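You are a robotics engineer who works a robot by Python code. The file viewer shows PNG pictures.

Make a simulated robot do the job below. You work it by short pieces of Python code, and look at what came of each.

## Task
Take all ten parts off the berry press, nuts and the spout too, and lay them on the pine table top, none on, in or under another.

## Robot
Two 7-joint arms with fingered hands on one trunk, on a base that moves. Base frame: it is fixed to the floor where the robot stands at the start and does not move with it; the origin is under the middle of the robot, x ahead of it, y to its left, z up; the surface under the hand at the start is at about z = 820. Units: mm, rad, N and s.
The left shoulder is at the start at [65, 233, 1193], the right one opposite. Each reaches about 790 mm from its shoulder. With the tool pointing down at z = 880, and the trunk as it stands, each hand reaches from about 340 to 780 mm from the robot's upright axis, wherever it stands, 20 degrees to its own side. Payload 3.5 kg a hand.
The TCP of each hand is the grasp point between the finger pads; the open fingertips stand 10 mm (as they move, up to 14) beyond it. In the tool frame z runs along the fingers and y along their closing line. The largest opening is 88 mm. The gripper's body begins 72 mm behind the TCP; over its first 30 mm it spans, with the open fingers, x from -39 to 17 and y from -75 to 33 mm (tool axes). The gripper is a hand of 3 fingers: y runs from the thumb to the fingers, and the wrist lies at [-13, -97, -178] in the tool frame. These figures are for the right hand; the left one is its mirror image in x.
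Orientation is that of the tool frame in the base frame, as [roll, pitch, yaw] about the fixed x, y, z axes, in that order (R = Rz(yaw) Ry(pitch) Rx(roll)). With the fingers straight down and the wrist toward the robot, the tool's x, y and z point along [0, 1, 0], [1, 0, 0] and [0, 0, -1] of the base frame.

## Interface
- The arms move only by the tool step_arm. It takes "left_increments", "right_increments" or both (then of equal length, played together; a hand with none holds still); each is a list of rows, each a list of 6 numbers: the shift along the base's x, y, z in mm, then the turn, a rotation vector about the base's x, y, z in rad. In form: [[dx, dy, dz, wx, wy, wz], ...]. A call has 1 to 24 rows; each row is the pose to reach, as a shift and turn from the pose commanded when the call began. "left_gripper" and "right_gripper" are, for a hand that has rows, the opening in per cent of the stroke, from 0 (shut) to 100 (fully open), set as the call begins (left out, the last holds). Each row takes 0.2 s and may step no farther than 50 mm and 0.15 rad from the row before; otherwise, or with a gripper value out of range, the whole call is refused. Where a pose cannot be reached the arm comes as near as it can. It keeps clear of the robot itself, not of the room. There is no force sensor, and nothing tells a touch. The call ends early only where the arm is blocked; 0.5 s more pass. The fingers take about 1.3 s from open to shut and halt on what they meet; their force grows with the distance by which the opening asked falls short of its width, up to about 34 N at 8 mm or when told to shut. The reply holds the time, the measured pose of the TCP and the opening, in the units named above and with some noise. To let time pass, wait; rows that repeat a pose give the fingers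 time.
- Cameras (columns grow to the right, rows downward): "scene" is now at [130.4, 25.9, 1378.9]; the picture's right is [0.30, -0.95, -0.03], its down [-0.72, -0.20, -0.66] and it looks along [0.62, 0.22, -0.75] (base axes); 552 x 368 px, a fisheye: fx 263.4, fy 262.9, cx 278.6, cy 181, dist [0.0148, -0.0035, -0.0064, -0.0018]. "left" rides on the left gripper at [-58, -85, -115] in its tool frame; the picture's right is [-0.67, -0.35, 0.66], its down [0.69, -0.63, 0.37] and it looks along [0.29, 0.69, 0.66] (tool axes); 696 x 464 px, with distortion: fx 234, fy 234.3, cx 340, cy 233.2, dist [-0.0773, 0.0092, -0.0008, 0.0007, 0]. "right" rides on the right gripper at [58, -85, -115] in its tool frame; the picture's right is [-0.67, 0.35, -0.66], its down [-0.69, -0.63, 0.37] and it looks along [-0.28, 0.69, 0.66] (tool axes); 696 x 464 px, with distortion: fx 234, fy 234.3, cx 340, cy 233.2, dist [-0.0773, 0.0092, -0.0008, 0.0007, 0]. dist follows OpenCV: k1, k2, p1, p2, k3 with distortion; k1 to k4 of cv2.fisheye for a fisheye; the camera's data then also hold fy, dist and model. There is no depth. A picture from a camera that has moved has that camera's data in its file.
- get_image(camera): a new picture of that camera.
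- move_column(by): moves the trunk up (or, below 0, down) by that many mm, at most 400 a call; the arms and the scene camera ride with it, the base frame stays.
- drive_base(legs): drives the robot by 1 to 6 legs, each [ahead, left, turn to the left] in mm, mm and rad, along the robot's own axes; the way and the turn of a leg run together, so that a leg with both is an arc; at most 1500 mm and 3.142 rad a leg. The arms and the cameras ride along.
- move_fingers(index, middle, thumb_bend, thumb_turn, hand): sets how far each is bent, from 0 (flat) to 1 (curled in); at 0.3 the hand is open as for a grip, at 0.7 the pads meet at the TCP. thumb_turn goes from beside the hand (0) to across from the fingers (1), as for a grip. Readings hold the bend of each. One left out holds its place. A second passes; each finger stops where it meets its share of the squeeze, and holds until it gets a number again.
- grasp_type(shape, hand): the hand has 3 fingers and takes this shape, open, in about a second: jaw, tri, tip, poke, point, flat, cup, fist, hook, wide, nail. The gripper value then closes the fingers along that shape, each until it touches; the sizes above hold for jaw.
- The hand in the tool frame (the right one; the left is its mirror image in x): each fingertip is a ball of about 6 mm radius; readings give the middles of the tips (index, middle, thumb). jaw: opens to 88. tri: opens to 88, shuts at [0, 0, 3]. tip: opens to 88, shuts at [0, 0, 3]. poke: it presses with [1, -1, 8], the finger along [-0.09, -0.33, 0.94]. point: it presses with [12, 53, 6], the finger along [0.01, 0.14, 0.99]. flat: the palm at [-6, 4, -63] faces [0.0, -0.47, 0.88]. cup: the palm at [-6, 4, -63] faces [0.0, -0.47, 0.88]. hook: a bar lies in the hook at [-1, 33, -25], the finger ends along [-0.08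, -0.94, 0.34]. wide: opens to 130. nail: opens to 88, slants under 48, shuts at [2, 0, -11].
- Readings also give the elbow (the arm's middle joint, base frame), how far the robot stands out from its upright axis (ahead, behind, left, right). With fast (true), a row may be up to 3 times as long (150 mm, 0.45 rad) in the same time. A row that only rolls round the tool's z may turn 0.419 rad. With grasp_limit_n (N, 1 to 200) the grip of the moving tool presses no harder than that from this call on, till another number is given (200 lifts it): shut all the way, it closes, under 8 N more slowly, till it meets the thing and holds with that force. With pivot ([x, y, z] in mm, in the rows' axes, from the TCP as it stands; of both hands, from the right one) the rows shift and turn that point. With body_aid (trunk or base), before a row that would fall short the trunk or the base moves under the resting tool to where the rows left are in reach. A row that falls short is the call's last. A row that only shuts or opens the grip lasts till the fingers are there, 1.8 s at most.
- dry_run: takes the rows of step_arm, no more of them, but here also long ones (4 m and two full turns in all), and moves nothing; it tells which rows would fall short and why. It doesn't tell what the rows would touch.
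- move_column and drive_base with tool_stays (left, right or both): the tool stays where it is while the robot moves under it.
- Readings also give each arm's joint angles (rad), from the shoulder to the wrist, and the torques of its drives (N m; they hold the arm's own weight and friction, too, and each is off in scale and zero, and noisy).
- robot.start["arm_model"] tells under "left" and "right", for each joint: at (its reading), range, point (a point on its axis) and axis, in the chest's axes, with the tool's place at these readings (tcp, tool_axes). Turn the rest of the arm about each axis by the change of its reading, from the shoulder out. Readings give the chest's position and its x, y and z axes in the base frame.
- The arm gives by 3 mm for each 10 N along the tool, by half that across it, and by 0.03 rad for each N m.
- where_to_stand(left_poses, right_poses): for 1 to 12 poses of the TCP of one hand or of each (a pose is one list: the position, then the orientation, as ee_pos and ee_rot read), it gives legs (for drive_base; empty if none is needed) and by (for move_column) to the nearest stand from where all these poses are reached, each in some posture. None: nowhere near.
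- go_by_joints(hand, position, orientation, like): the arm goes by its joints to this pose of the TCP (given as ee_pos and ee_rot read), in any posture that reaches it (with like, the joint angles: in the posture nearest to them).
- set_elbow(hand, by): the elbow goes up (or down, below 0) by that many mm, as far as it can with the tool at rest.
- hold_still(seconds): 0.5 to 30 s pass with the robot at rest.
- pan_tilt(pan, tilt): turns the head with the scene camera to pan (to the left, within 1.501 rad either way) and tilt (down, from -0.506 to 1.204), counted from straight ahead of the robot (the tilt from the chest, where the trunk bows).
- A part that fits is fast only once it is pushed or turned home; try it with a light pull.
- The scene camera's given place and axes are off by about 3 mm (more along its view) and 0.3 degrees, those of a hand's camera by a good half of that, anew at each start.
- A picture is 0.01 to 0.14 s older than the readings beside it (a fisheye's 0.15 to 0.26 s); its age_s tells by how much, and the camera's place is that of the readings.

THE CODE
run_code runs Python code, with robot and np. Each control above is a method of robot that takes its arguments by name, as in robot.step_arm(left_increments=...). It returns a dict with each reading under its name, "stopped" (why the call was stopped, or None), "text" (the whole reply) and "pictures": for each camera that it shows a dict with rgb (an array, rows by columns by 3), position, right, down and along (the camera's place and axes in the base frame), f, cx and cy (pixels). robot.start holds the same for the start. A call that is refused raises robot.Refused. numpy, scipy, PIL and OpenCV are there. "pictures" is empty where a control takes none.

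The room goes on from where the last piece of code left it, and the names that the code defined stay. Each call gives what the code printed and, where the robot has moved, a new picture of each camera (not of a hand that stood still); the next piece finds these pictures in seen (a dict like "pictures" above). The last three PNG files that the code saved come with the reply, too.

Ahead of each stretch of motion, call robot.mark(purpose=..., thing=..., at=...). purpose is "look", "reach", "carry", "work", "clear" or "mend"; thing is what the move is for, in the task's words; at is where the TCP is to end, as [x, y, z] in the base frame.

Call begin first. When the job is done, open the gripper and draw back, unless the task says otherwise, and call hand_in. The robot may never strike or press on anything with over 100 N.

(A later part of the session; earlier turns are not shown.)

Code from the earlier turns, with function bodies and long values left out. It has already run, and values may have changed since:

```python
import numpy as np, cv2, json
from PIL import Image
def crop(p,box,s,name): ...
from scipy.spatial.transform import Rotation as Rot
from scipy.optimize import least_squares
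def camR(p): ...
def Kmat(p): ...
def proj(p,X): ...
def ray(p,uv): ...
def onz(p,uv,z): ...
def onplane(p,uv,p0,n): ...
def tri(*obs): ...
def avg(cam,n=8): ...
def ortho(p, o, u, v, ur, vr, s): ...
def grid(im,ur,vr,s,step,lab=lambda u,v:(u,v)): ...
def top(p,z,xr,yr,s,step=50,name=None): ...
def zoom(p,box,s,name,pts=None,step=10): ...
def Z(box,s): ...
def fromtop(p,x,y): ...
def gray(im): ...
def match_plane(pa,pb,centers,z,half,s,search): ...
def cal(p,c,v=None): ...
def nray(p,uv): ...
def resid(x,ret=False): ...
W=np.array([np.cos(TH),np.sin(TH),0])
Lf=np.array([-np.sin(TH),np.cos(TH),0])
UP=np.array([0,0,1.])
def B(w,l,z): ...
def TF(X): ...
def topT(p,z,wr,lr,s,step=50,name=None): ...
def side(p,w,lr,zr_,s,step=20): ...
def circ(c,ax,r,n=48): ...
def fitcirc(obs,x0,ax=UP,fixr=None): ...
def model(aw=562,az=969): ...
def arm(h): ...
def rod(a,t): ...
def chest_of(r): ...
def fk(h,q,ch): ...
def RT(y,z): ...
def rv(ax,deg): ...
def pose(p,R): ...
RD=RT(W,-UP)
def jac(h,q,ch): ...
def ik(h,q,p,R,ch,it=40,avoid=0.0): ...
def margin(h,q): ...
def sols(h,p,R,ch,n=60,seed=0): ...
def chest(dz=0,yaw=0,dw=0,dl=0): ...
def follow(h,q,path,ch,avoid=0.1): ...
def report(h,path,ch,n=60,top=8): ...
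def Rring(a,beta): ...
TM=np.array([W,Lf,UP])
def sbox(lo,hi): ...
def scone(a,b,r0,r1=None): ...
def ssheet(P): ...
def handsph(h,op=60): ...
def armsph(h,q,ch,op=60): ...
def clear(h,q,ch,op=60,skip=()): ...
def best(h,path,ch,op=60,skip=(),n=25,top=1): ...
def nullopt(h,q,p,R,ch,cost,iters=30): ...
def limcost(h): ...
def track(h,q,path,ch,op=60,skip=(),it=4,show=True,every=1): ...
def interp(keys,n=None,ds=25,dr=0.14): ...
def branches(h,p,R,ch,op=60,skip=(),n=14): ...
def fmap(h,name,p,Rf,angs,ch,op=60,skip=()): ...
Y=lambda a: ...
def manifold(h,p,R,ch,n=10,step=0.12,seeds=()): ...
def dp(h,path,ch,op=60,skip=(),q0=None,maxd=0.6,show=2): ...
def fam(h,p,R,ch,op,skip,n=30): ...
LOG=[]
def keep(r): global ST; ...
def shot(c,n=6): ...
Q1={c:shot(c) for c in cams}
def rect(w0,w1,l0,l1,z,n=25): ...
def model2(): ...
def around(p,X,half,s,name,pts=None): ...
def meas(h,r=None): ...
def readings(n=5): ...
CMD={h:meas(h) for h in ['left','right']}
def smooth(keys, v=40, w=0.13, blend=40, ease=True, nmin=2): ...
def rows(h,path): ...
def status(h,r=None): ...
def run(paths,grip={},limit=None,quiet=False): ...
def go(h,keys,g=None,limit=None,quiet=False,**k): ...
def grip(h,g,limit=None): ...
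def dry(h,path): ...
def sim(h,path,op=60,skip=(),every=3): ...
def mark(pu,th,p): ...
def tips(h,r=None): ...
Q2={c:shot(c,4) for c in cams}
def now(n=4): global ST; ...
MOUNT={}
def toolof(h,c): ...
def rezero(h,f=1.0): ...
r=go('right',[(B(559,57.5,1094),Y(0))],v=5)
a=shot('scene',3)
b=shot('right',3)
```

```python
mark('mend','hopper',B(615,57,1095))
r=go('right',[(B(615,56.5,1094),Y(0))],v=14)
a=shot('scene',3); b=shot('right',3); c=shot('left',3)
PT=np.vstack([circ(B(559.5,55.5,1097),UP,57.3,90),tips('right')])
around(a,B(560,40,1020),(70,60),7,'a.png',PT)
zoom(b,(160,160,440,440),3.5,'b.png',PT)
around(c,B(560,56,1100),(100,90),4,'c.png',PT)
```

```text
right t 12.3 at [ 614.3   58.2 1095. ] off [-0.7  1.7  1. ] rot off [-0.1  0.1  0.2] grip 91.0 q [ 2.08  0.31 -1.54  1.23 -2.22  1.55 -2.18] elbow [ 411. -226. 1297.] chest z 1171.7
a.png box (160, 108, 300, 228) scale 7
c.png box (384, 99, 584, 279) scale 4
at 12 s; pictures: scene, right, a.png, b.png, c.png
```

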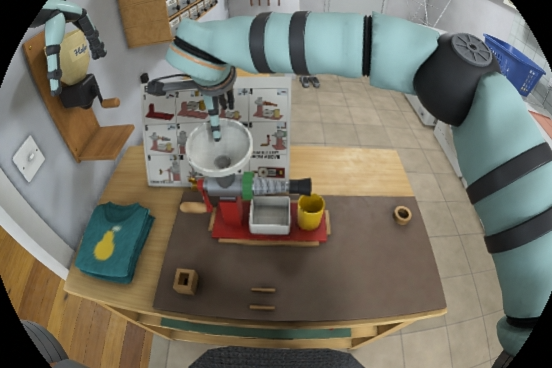

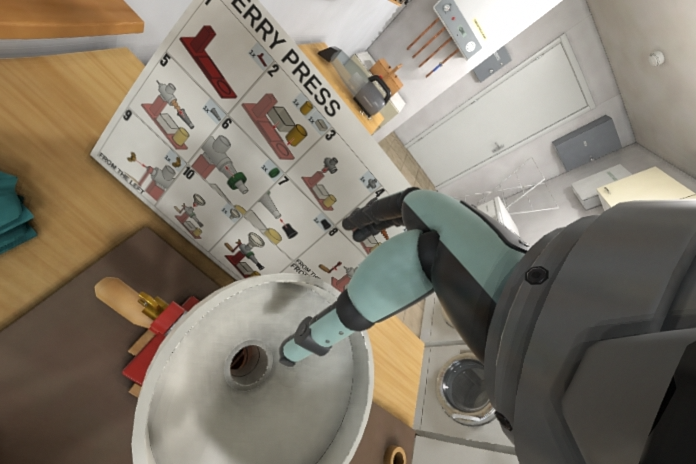

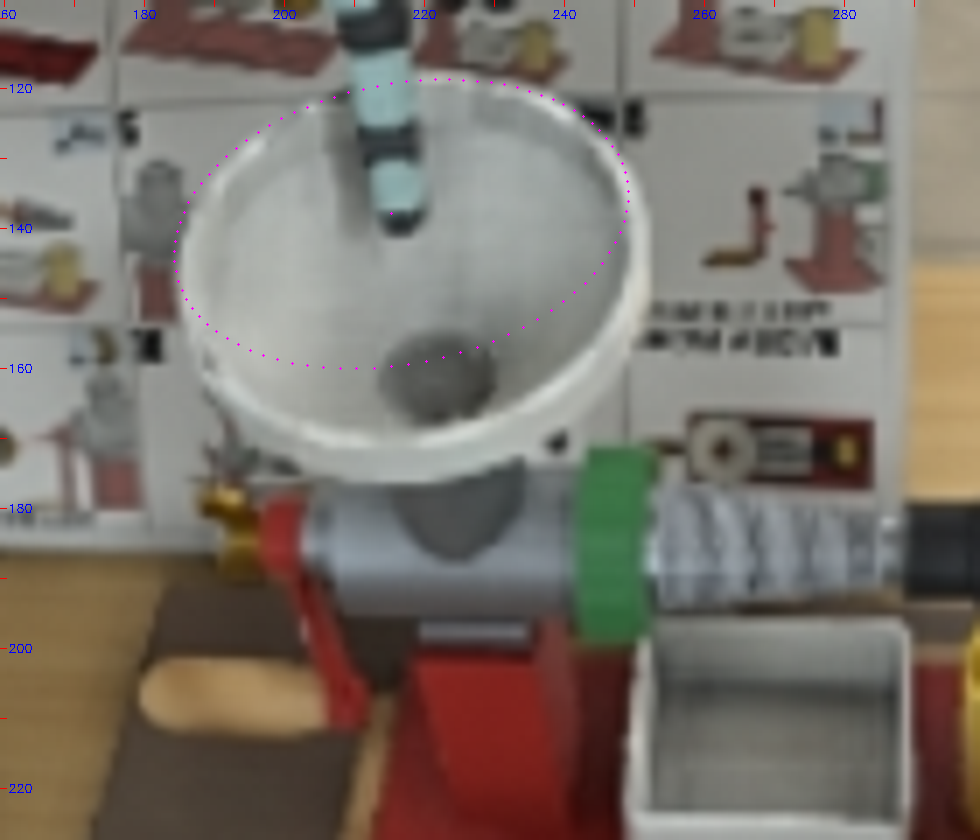

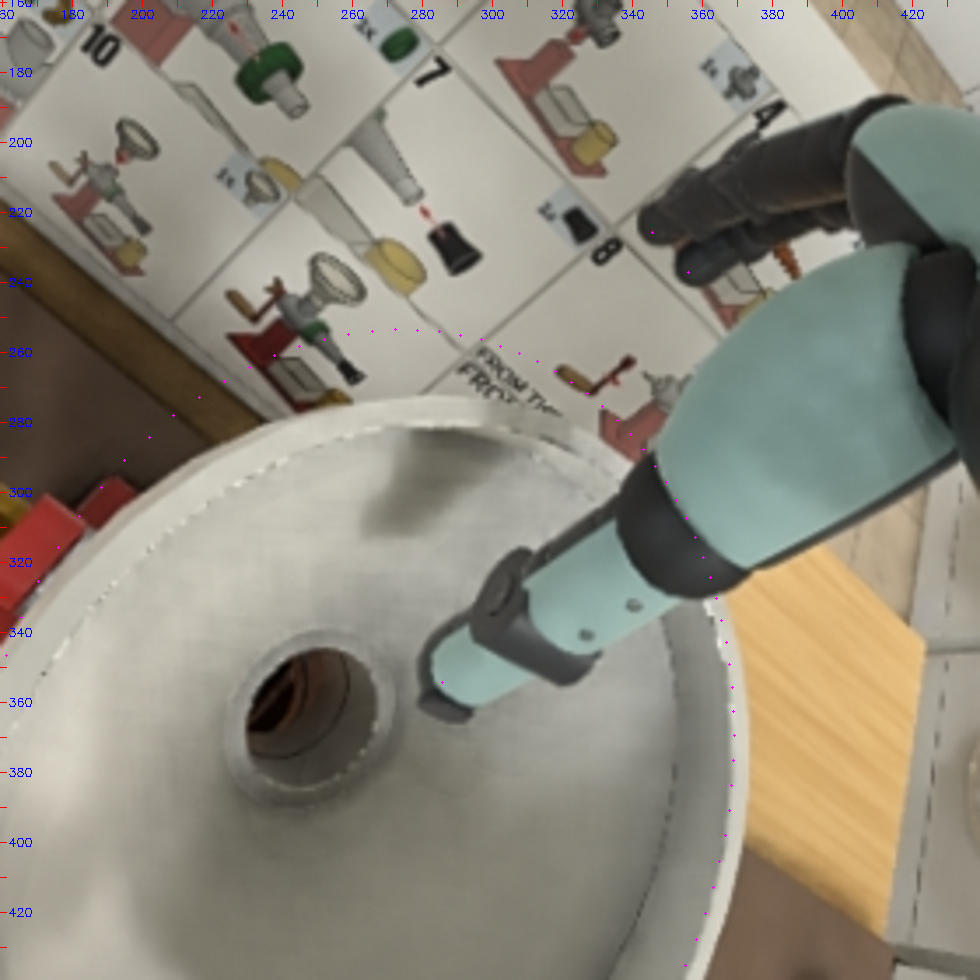

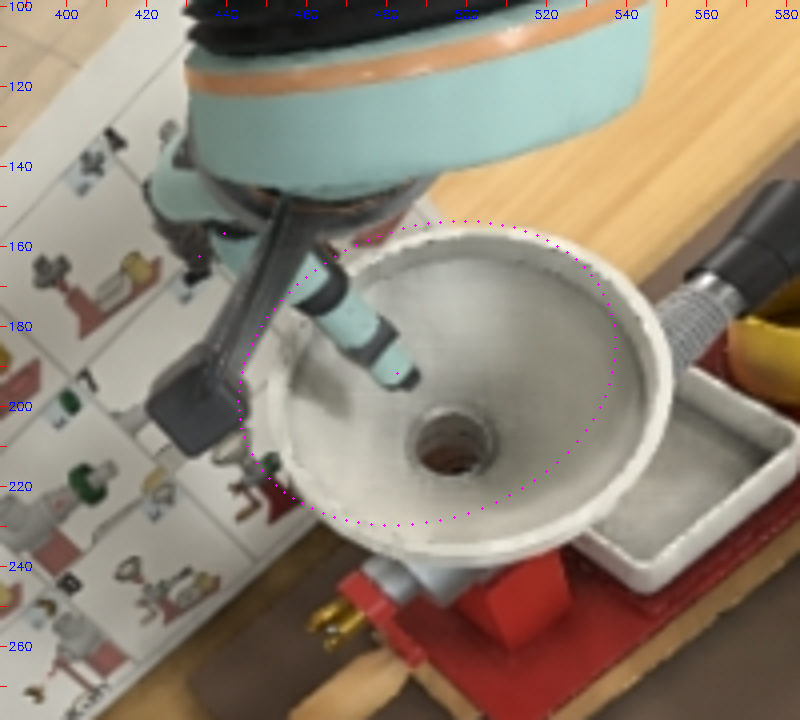

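```python
zs_=Z((160,108),7); zr_=Z((160,160),3.5); zl_=Z((384,99),4)
obsH=[(a,[zs_(*x) for x in [(180,290),(200,200),(270,125),(470,78),(560,100),(630,170),(645,260),(600,360),(500,425),(390,447),(280,425),(210,370)]]),
(b,[zr_(*x) for x in [(460,396),(350,402),(560,440),(710,590),(748,750),(735,880),(700,975)]]),
(c,[zl_(*x) for x in [(470,226),(560,240),(640,300),(670,390),(630,485),(540,540),(440,550),(340,510),(280,420)]])]
def fitcirc3(obs,c0,r0,n0=UP,fixr=False):
    n0=np.array(n0,float); e1=np.cross(n0,[.3,.5,.8]); e1/=np.linalg.norm(e1); e2=np.cross(n0,e1)
    def un(x): n=n0+x[4]*e1+x[5]*e2; return n/np.linalg.norm(n)
    def f(x):
        n=un(x); r=[]
        for p,uvs in obs:
            C=proj(p,circ(x[:3],n,r0 if fixr else x[3],720))
            for uv in uvs:
                d=np.linalg.norm(C-uv,axis=1); i=d.argmin(); t=C[(i+1)%720]-C[i-1]; t/=np.linalg.norm(t); v=np.array(uv)-C[i]; r.append(t[0]*v[1]-t[1]*v[0])
        return r+[(x[3]-r0)*0.01]
    s=least_squares(f,np.r_[c0,r0,0,0],diff_step=None,x_scale=[1,1,1,1,.02,.02],loss='soft_l1')
    return s.x[:3],un(s.x),s.x[3],np.std(s.fun)
hc,hn,hr,e=fitcirc3(obsH,B(545,56,1095),57,UP-0.2*W); print(TF(hc),TM@hn,hr,e,np.degrees(np.arccos(hn[2])))
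PT=np.vstack([circ(hc,hn,hr,90),circ(hc-16*hn,hn,hr,90)])
around(a,B(560,40,1020),(70,60),7,'a.png',PT)
zoom(b,(120,220,440,464),3.5,'b.png',PT)
```

```text
[ 545.8   50.7 1096.2] [-0.19927499 -0.0376474   0.97922018] 57.9839266833488 1.275185011305397 11.700744317718007
a.png box (160, 108, 300, 228) scale 7
at 12 s; pictures: a.png, b.png
```

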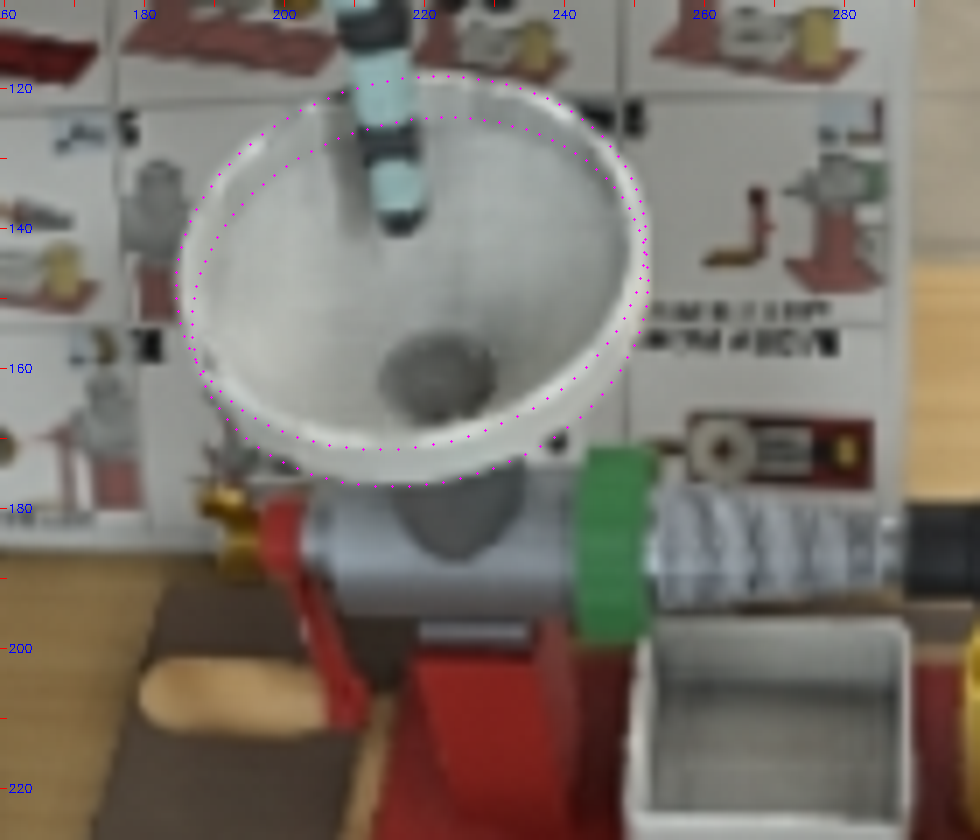

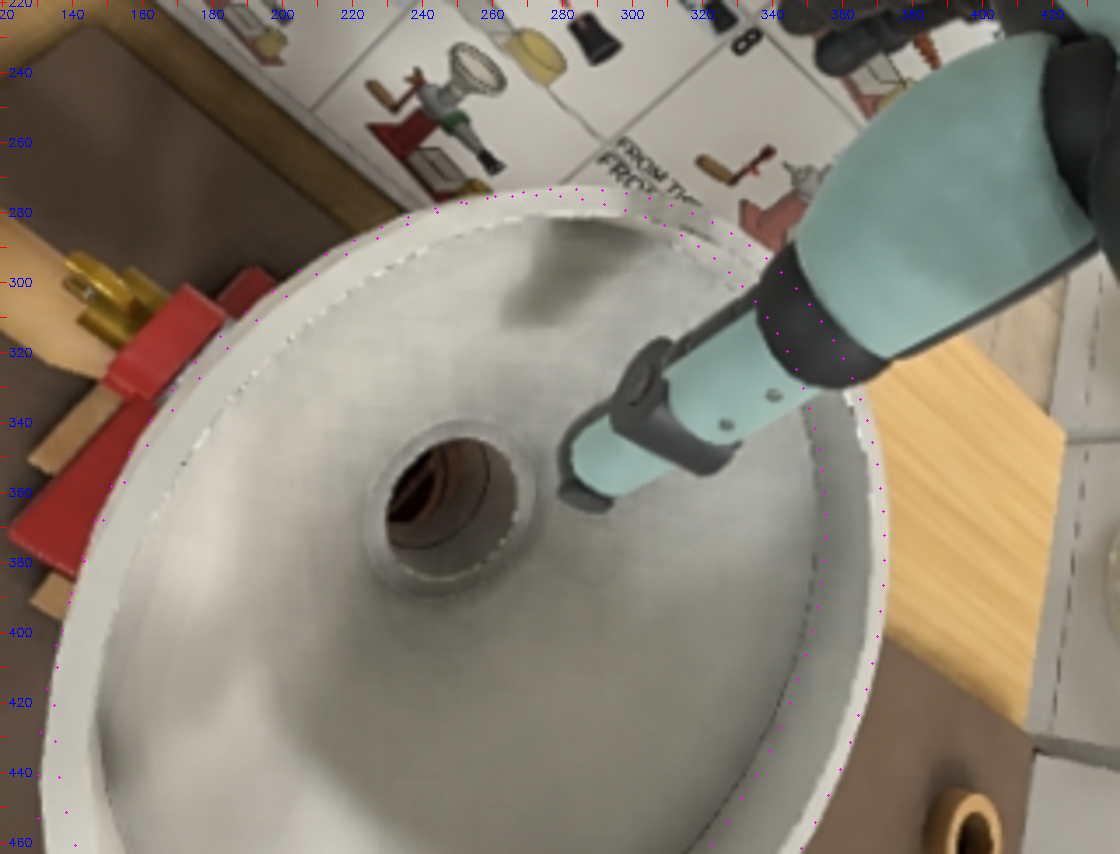

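```python
u=W-hn*(W@hn); u/=np.linalg.norm(u); Rg=RT(u,-hn); pg=hc+55.8*u-4.5*hn+1*Lf
print(TF(pg))
rezero('right',0.7)
mark('reach','hopper',pg)
go('right',[(pg,Rg)],g=22,v=8,w=0.06)
r=grip('right',0,limit=30)
print(r['right_fingertips'],[TF(t) for t in tips('right')])
b=shot('right',3); c=shot('left',3)
PT=np.vstack([circ(hc,hn,hr,90),tips('right')])
zoom(b,(120,160,440,464),3.5,'b.png',PT)
around(c,B(560,56,1100),(100,90),4,'c.png',PT)
```

```text
[ 601.3   51.4 1102.9]
right t 13.8 at [ 601.3   50.5 1104.4] off [-0.  -0.9  1.5] rot off [0.1 0.1 0.2] grip 30.0 q [ 2.12  0.39 -1.59  1.5  -2.43  1.53 -1.88] elbow [ 405. -245. 1316.] chest z 1171.7
right t 15.5 at [ 601.3   50.6 1104.6] off [ 0.  -0.8  1.7] rot off [0.1 0.1 0.2] grip 0.0 q [ 2.12  0.39 -1.59  1.5  -2.42  1.53 -1.88] elbow [ 408. -244. 1318.] chest z 1171.6
[[7.6, 1.6, 2.4], [-9.3, 2.1, 2.8], [0.4, -7.5, 1.6]] [array([ 603.4,   58.3, 1102.9]), array([ 604. ,   41.4, 1101.9]), array([ 594.3,   51.1, 1101.6])]
c.png box (384, 99, 584, 279) scale 4
at 15 s; pictures: scene, right, b.png, c.png
```

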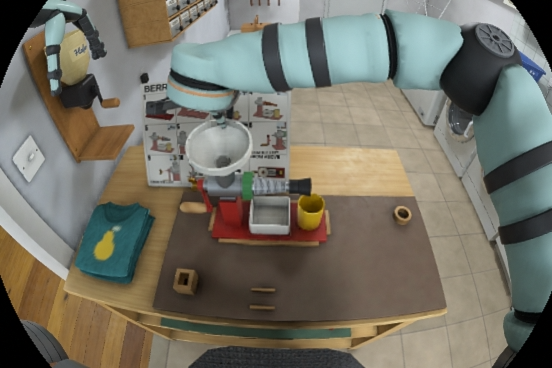

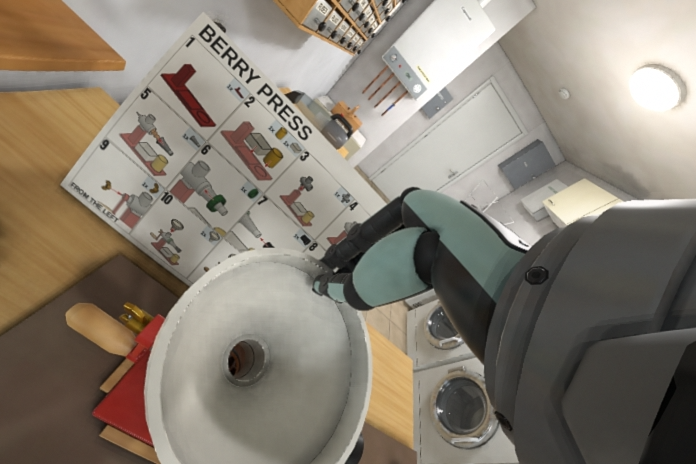

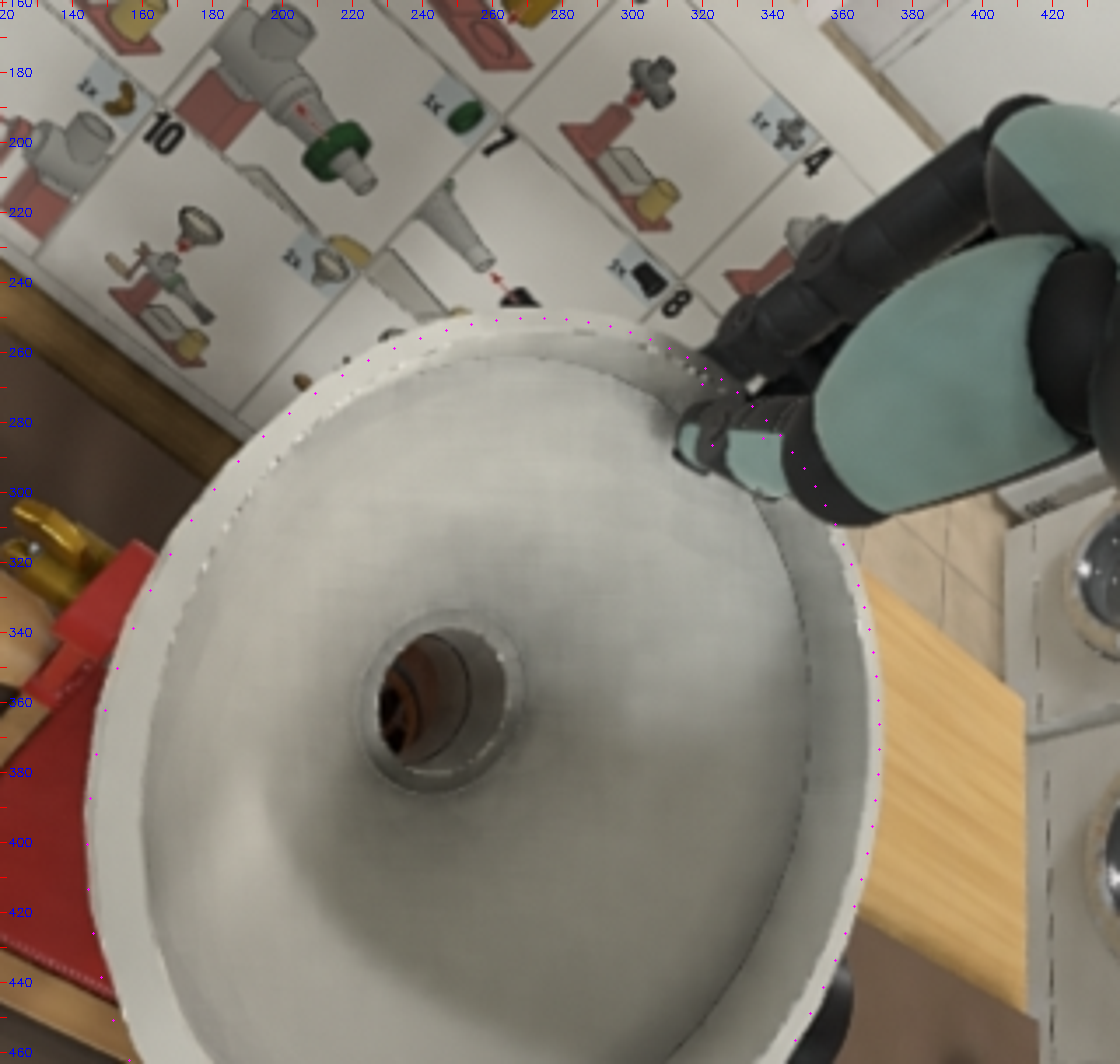

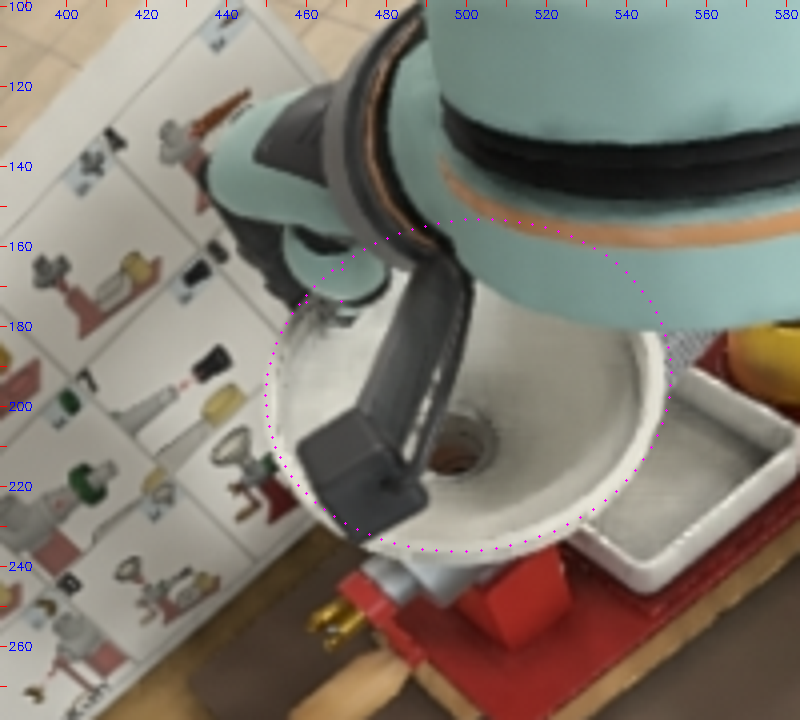

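```python
mark('work','hopper',B(615.3,56,1140))
r=go('right',[(B(615.3,56.3,1095),Y(0)),(B(615.3,56.3,1138),Y(0))],v=8,w=0.06,blend=6)
print(r['right_fingertips'],r['right_joint torques'])
a=shot('scene',3); b=shot('right',3); c=shot('left',3)
p,R=meas('right')
PT=np.vstack([circ(p-55.8*W+3*UP,UP,57.5,90),model2()])
Za=around(a,B(560,40,1050),(70,70),7,'a.png',PT)
zoom(b,(120,160,440,464),3,'b.png',PT[:90])
around(c,B(560,56,1100),(100,90),4,'c.png',PT[:90])
```

```text
right t 18.0 at [ 616.7   56.6 1138.4] off [1.4 0.3 0.4] rot off [-0.1 -0.  -0. ] grip 0.0 q [ 2.16  0.32 -1.53  1.17 -2.14  1.58 -2.26] elbow [ 401. -220. 1320.] chest z 1171.6
[[5.3, 3.0, 2.9], [-8.0, 2.1, 2.9], [-0.3, -6.2, 3.0]] [13.68, 6.67, 5.41, -1.86, -0.43, -0.18, 0.01]
a.png box (158, 87, 298, 227) scale 7
c.png box (384, 99, 584, 279) scale 4
at 18 s; pictures: scene, right, a.png, b.png, c.png
```

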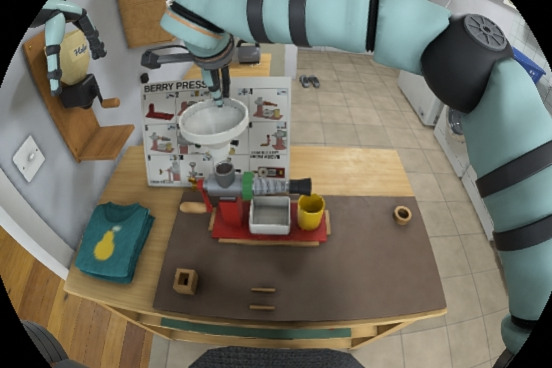

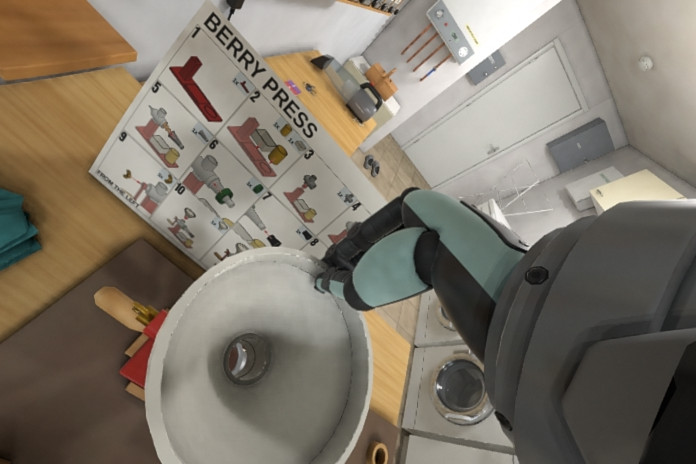

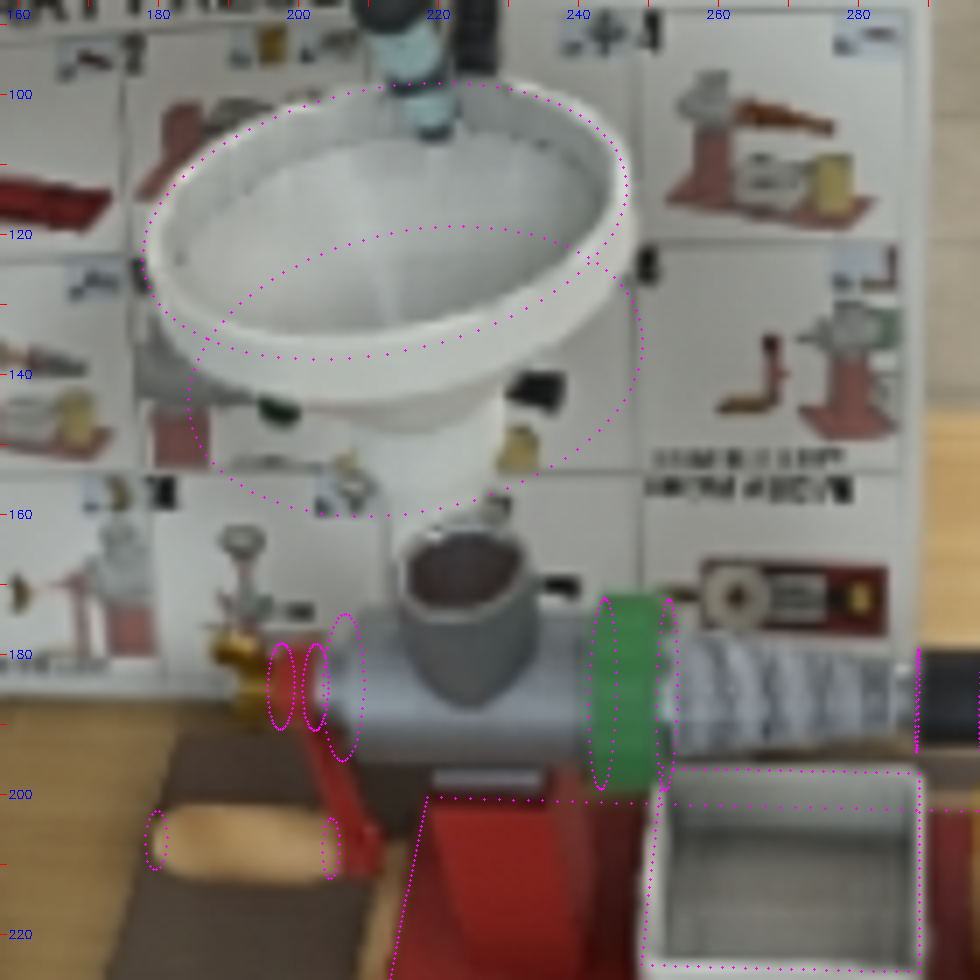

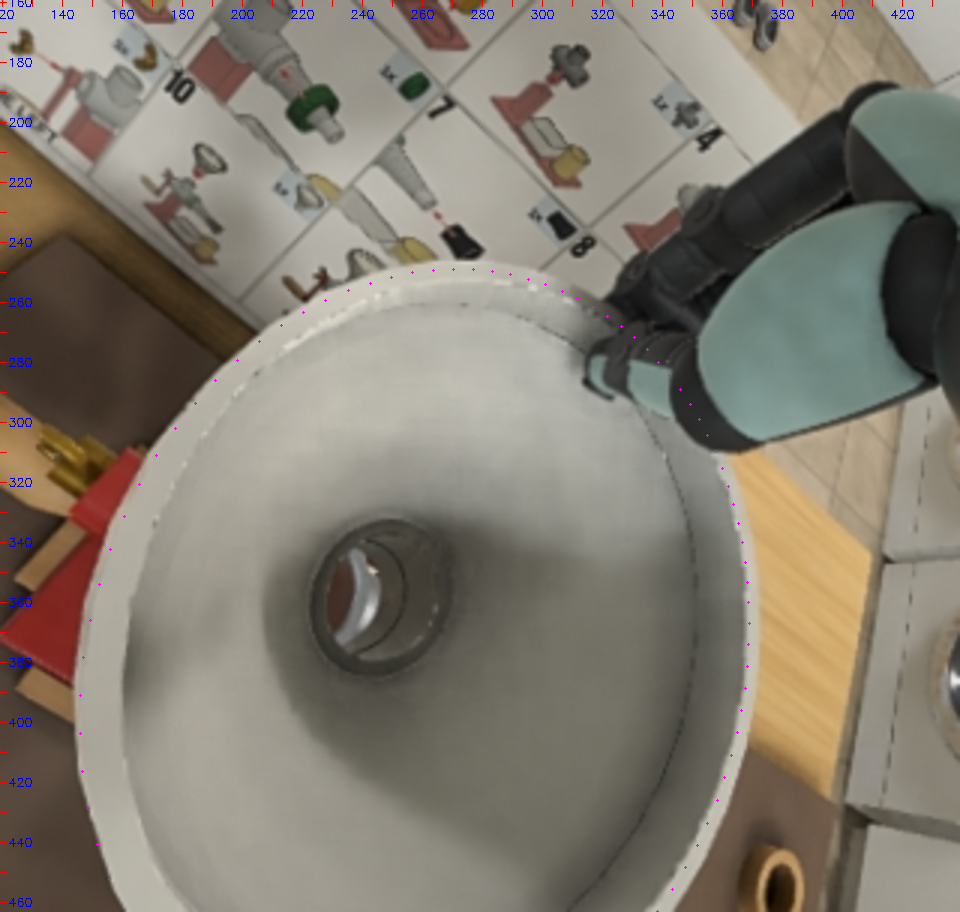

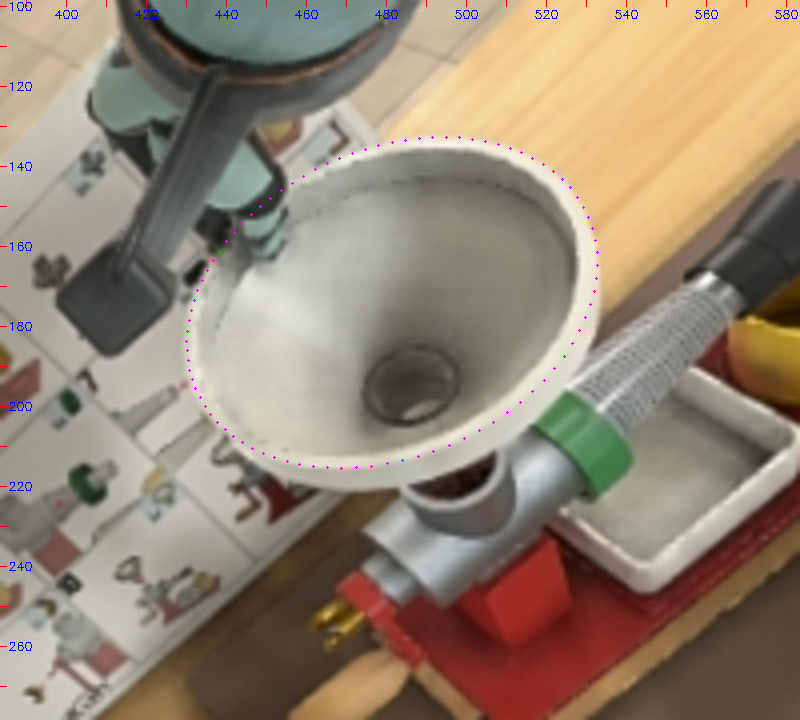

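```python
path=smooth([CMD['right'],(B(740,-150,1110),Y(0)),(B(777,-155,1030),Y(0)),(B(777,-155,945),Y(0))],v=30,blend=60)
sim('right',path,10,('hopper',),4); dry('right',path)
mark('carry','hopper',B(777,-155,920))
r=run({'right':path}); print(r['right_fingertips'])
a=shot('scene',4); b=shot('right',3); c=shot('left',4)
p,R=meas('right'); top_=p-55.8*W+3*UP
PT=np.vstack([circ(top_,UP,57.5,90),circ(top_-70*UP,UP,19,24),circ(top_-88*UP,UP,14,24)])
Za=around(a,top_-40*UP,(40,35),12,'a.png',PT)
Zc=around(c,top_-40*UP,(45,45),10,'c.png',PT)
zoom(b,(120,220,400,464),3.5,'b.png',PT)
```

```text
[ 622.   44. 1136.] [ 2.14  0.35 -1.54  1.18 -2.14  1.56 -2.27] m0.72  [ 404. -229. 1318.] [(107, 'body', 10), (139, 'ring', 10)]
[ 680.  -51. 1124.] [ 2.04  0.55 -1.58  1.23 -2.11  1.43 -2.38] m0.62  [ 416. -297. 1306.] [(123, 'sheet', 7), (158, 'body', 10)]
[ 739. -143. 1103.] [ 1.93  0.66 -1.59  1.09 -2.04  1.29 -2.58] m0.42  [ 421. -339. 1282.] [(85, 'sheet', 2), (186, 'spout', 10)]
[ 777. -155. 1001.] [ 1.75  0.53 -1.61  0.86 -2.03  1.08 -2.59] m0.41  [ 437. -317. 1216.] [(62, 'sheet', 4), (149, 'spout', 20)]
[ 777. -155.  945.] [ 1.66  0.48 -1.64  0.82 -2.05  0.99 -2.53] m0.48  [ 439. -311. 1185.] [(63, 'sheet', 4), (103, 'table', 5)]
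least (62, 'sheet', 4)
every row is in reach
right 
right t 21.9 at [ 778.6 -155.3  945.9] off [ 1.6 -0.3  0.9] rot off [-0.1 -0.   0.1] grip 0.0 q [ 1.63  0.49 -1.55  0.84 -2.15  1.03 -2.54] elbow [ 438. -317. 1180.] chest z 1175.1
[[5.3, 3.0, 2.9], [-9.3, 1.5, 3.0], [0.7, -6.3, 1.9]]
a.png box (278, 122, 358, 192) scale 12
c.png box (478, 79, 568, 169) scale 10
at 22 s; pictures: scene, right, a.png, c.png, b.png
```

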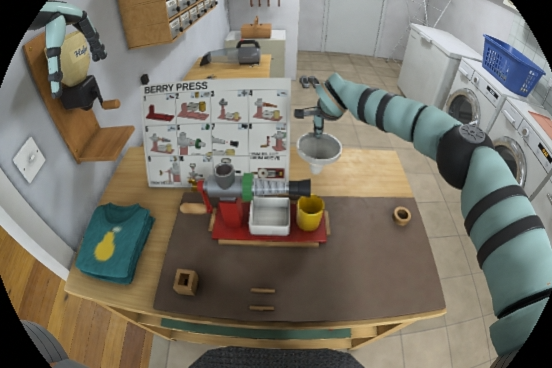

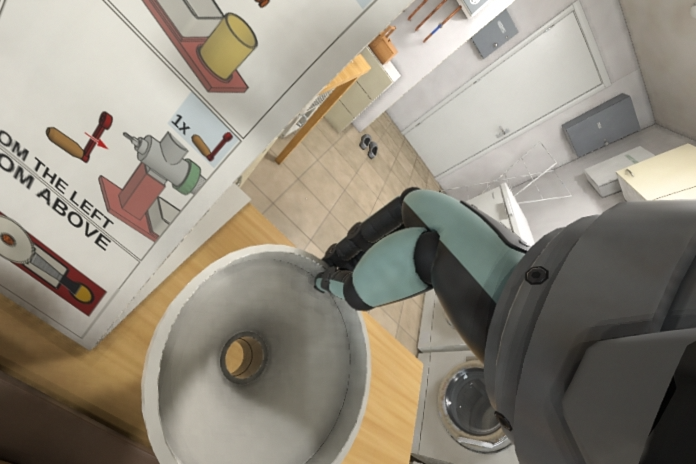

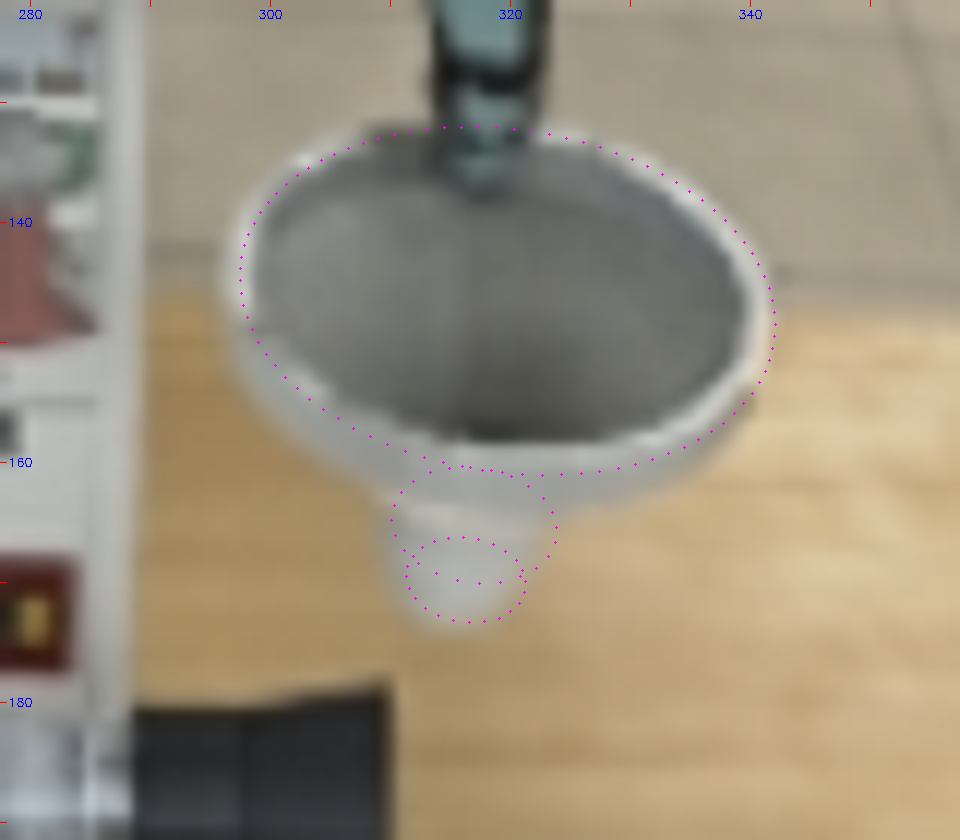

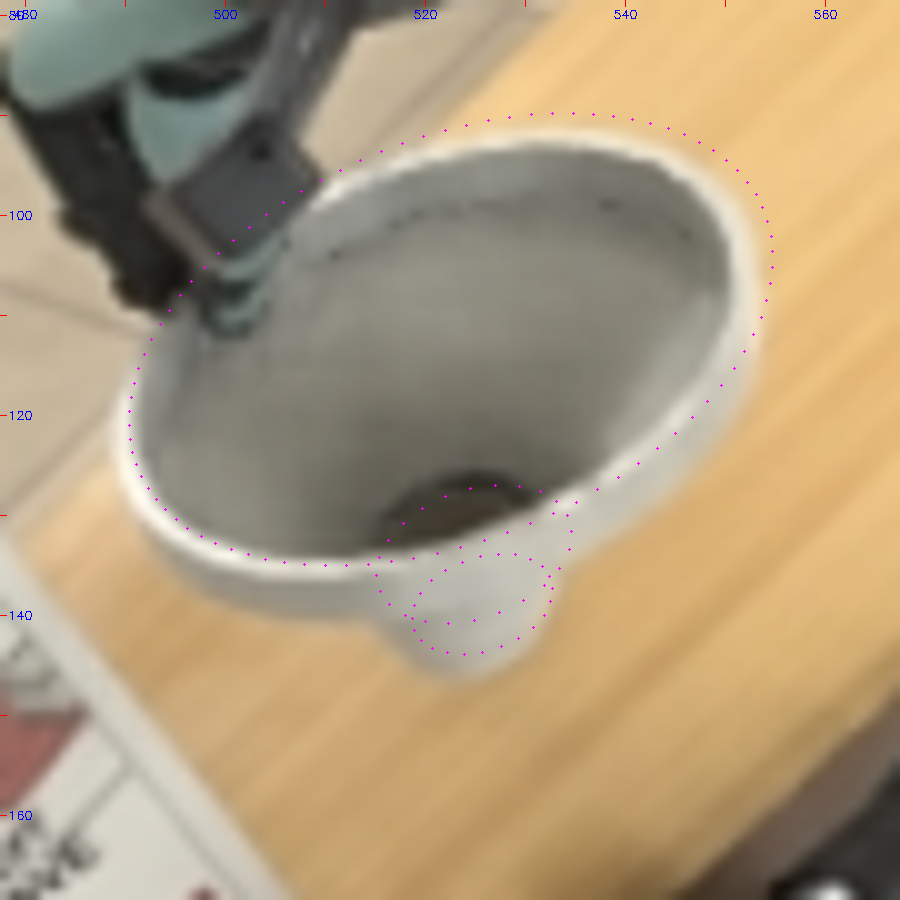

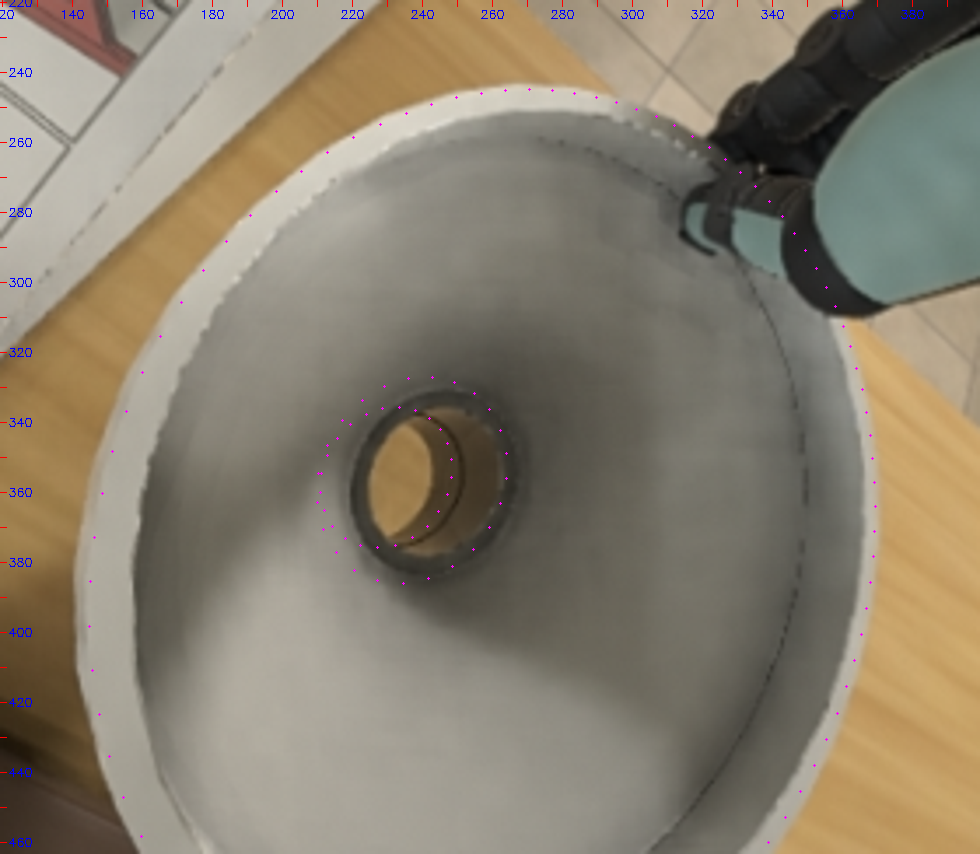

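```python
zr_=Z((120,220),3.5)
o=[(b,[zr_(*x) for x in [(520,84),(420,98),(300,165),(200,275),(120,420),(76,590),(82,750),(620,97),(680,122),(860,350),(880,480),(865,620),(820,750),(770,840)]])]
hc,hn,hr,e=fitcirc3(o,top_,58,UP,fixr=True); print(TF(hc),TM@hn,e)
o=[(b,[zr_(*x) for x in [(410,417),(385,432),(369,475),(372,520),(388,541),(415,518),(432,470),(427,432)]])]
for rr in (11,12,13):
    x=fitcirc([(o[0][0],o[0][1])],np.r_[hc-88*UP,12],fixr=rr); print(rr,x)
b0=b
r=go('right',[(B(777,-155,920),Y(0))],v=8); print(r['right_fingertips'])
b=shot('right',3); a=shot('scene',4)
def flow(b0,b1,uv,half=25):
    u,v=map(int,uv); A=gray(b0['rgb'])[v-half:v+half,u-half:u+half]; Bq=gray(b1['rgb'])[v-half:v+half,u-half:u+half]
    return np.round(cv2.phaseCorrelate(A,Bq,cv2.createHanningWindow(A.shape[::-1],cv2.CV_32F))[0],1)
print([flow(b0,b,uv) for uv in [(244,358),(145,385),(270,246),(367,380)]])
Image.fromarray(np.hstack([zoom(b0,(120,220,400,464),2,None),zoom(b,(120,220,400,464),2,None)])).save('b.png')
around(a,top_-60*UP,(40,35),12,'a.png',circ(B(722,-155,833),UP,14))
```

```text
[ 721.1 -155.7  950.9] [-0.04392439 -0.04594947  0.9979776 ] 0.851252957594911
11 (array([ 726.6, -162.5,  844.7]), np.float64(12.0), np.float64(2.16))
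12 (array([ 729.7, -168.3,  825.1]), np.float64(12.0), np.float64(2.35))
13 (array([ 732.9, -174.1,  805.5]), np.float64(12.0), np.float64(2.55))
right t 23.4 at [ 777.3 -155.3  920. ] off [ 0.3 -0.3  0. ] rot off [-0.1 -0.   0.1] grip 0.0 q [ 1.59  0.46 -1.56  0.8  -2.16  0.98 -2.52] elbow [ 434. -312. 1168.] chest z 1175.1
[[5.3, 3.0, 2.9], [-9.3, 1.5, 3.0], [0.7, -6.3, 1.9]]
[array([-0.3, -0.4]), array([-0.2,  0.1]), array([0.1, 0.1]), array([ 0.2, -0.7])]
a.png box (277, 127, 357, 197) scale 12
at 23 s; pictures: scene, right, b.png, a.png
```

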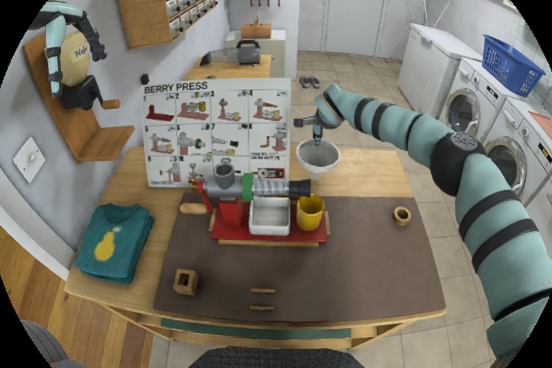

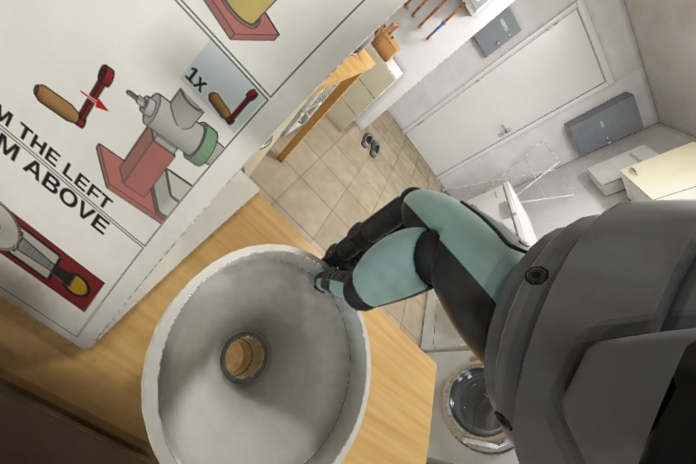

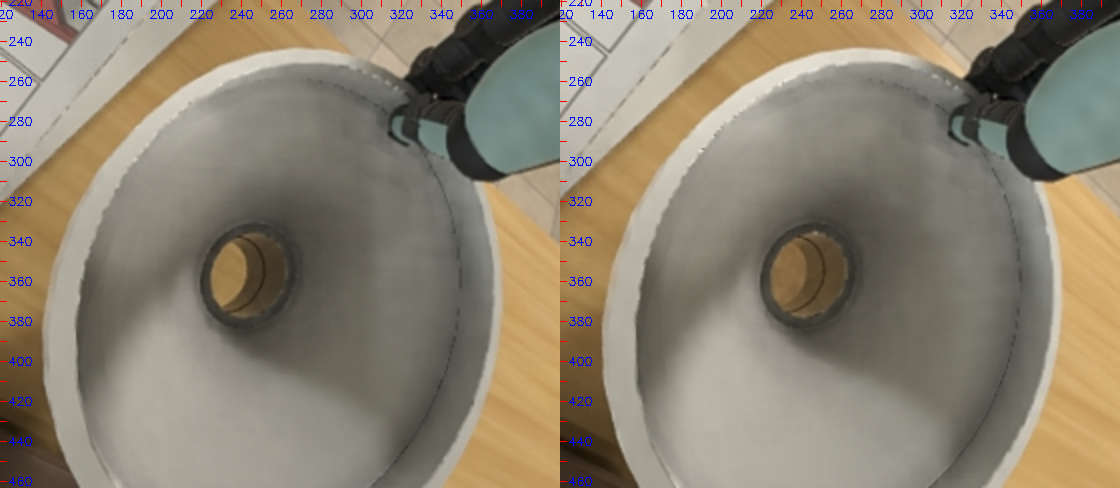

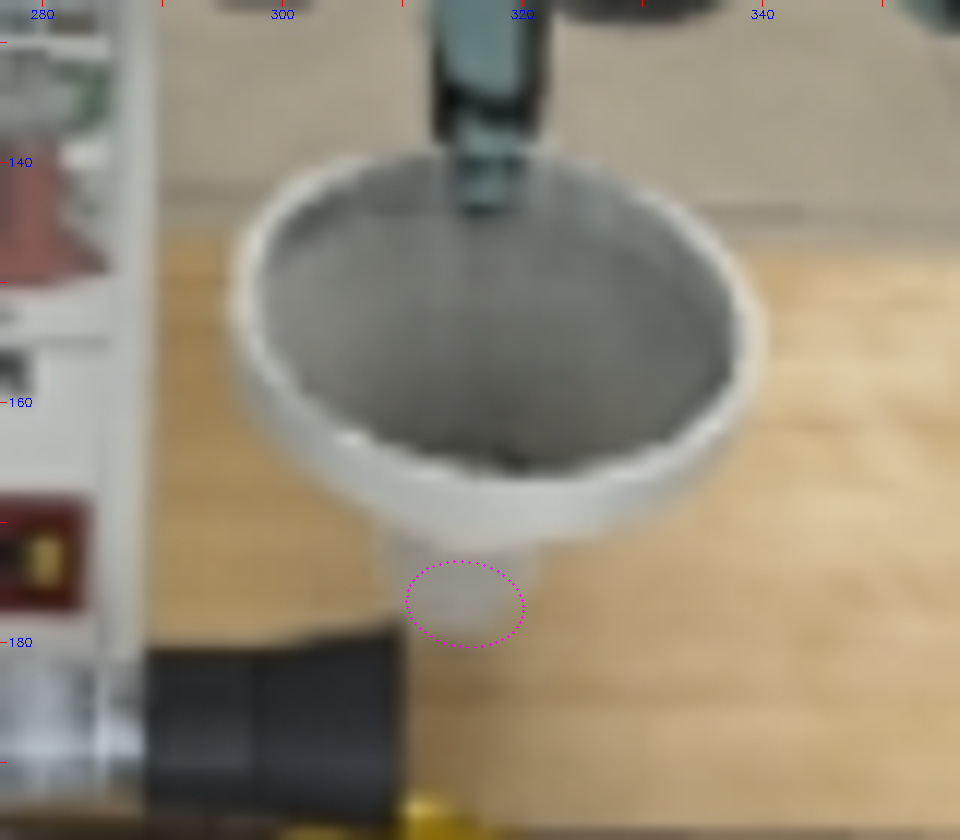

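```python
b0=b
r=go('right',[(B(777,-155,916.5),Y(0))],v=8); print(r['right_fingertips'])
b=shot('right',3); a=shot('scene',4)
print([flow(b0,b,uv) for uv in [(244,358),(145,385),(270,246),(367,380)]])
Image.fromarray(np.hstack([zoom(b0,(120,220,400,464),2,None),zoom(b,(120,220,400,464),2,None)])).save('b.png')
around(a,top_-60*UP,(40,35),12,'a.png',circ(B(722,-155,833),UP,14))
```

```text
right t 24.2 at [ 777.4 -154.4  916.9] off [0.4 0.6 0.4] rot off [-0.1 -0.1  0.1] grip 0.0 q [ 1.58  0.45 -1.56  0.8  -2.16  0.98 -2.52] elbow [ 435. -310. 1164.] chest z 1175.1
[[5.3, 3.0, 2.9], [-9.3, 0.8, 3.5], [0.7, -6.3, 1.9]]
[array([0., 0.]), array([-0.1, -0. ]), array([ 0.3, -0.3]), array([ 0.1, -0.3])]
a.png box (277, 127, 357, 197) scale 12
at 24 s; pictures: scene, right, b.png, a.png
```

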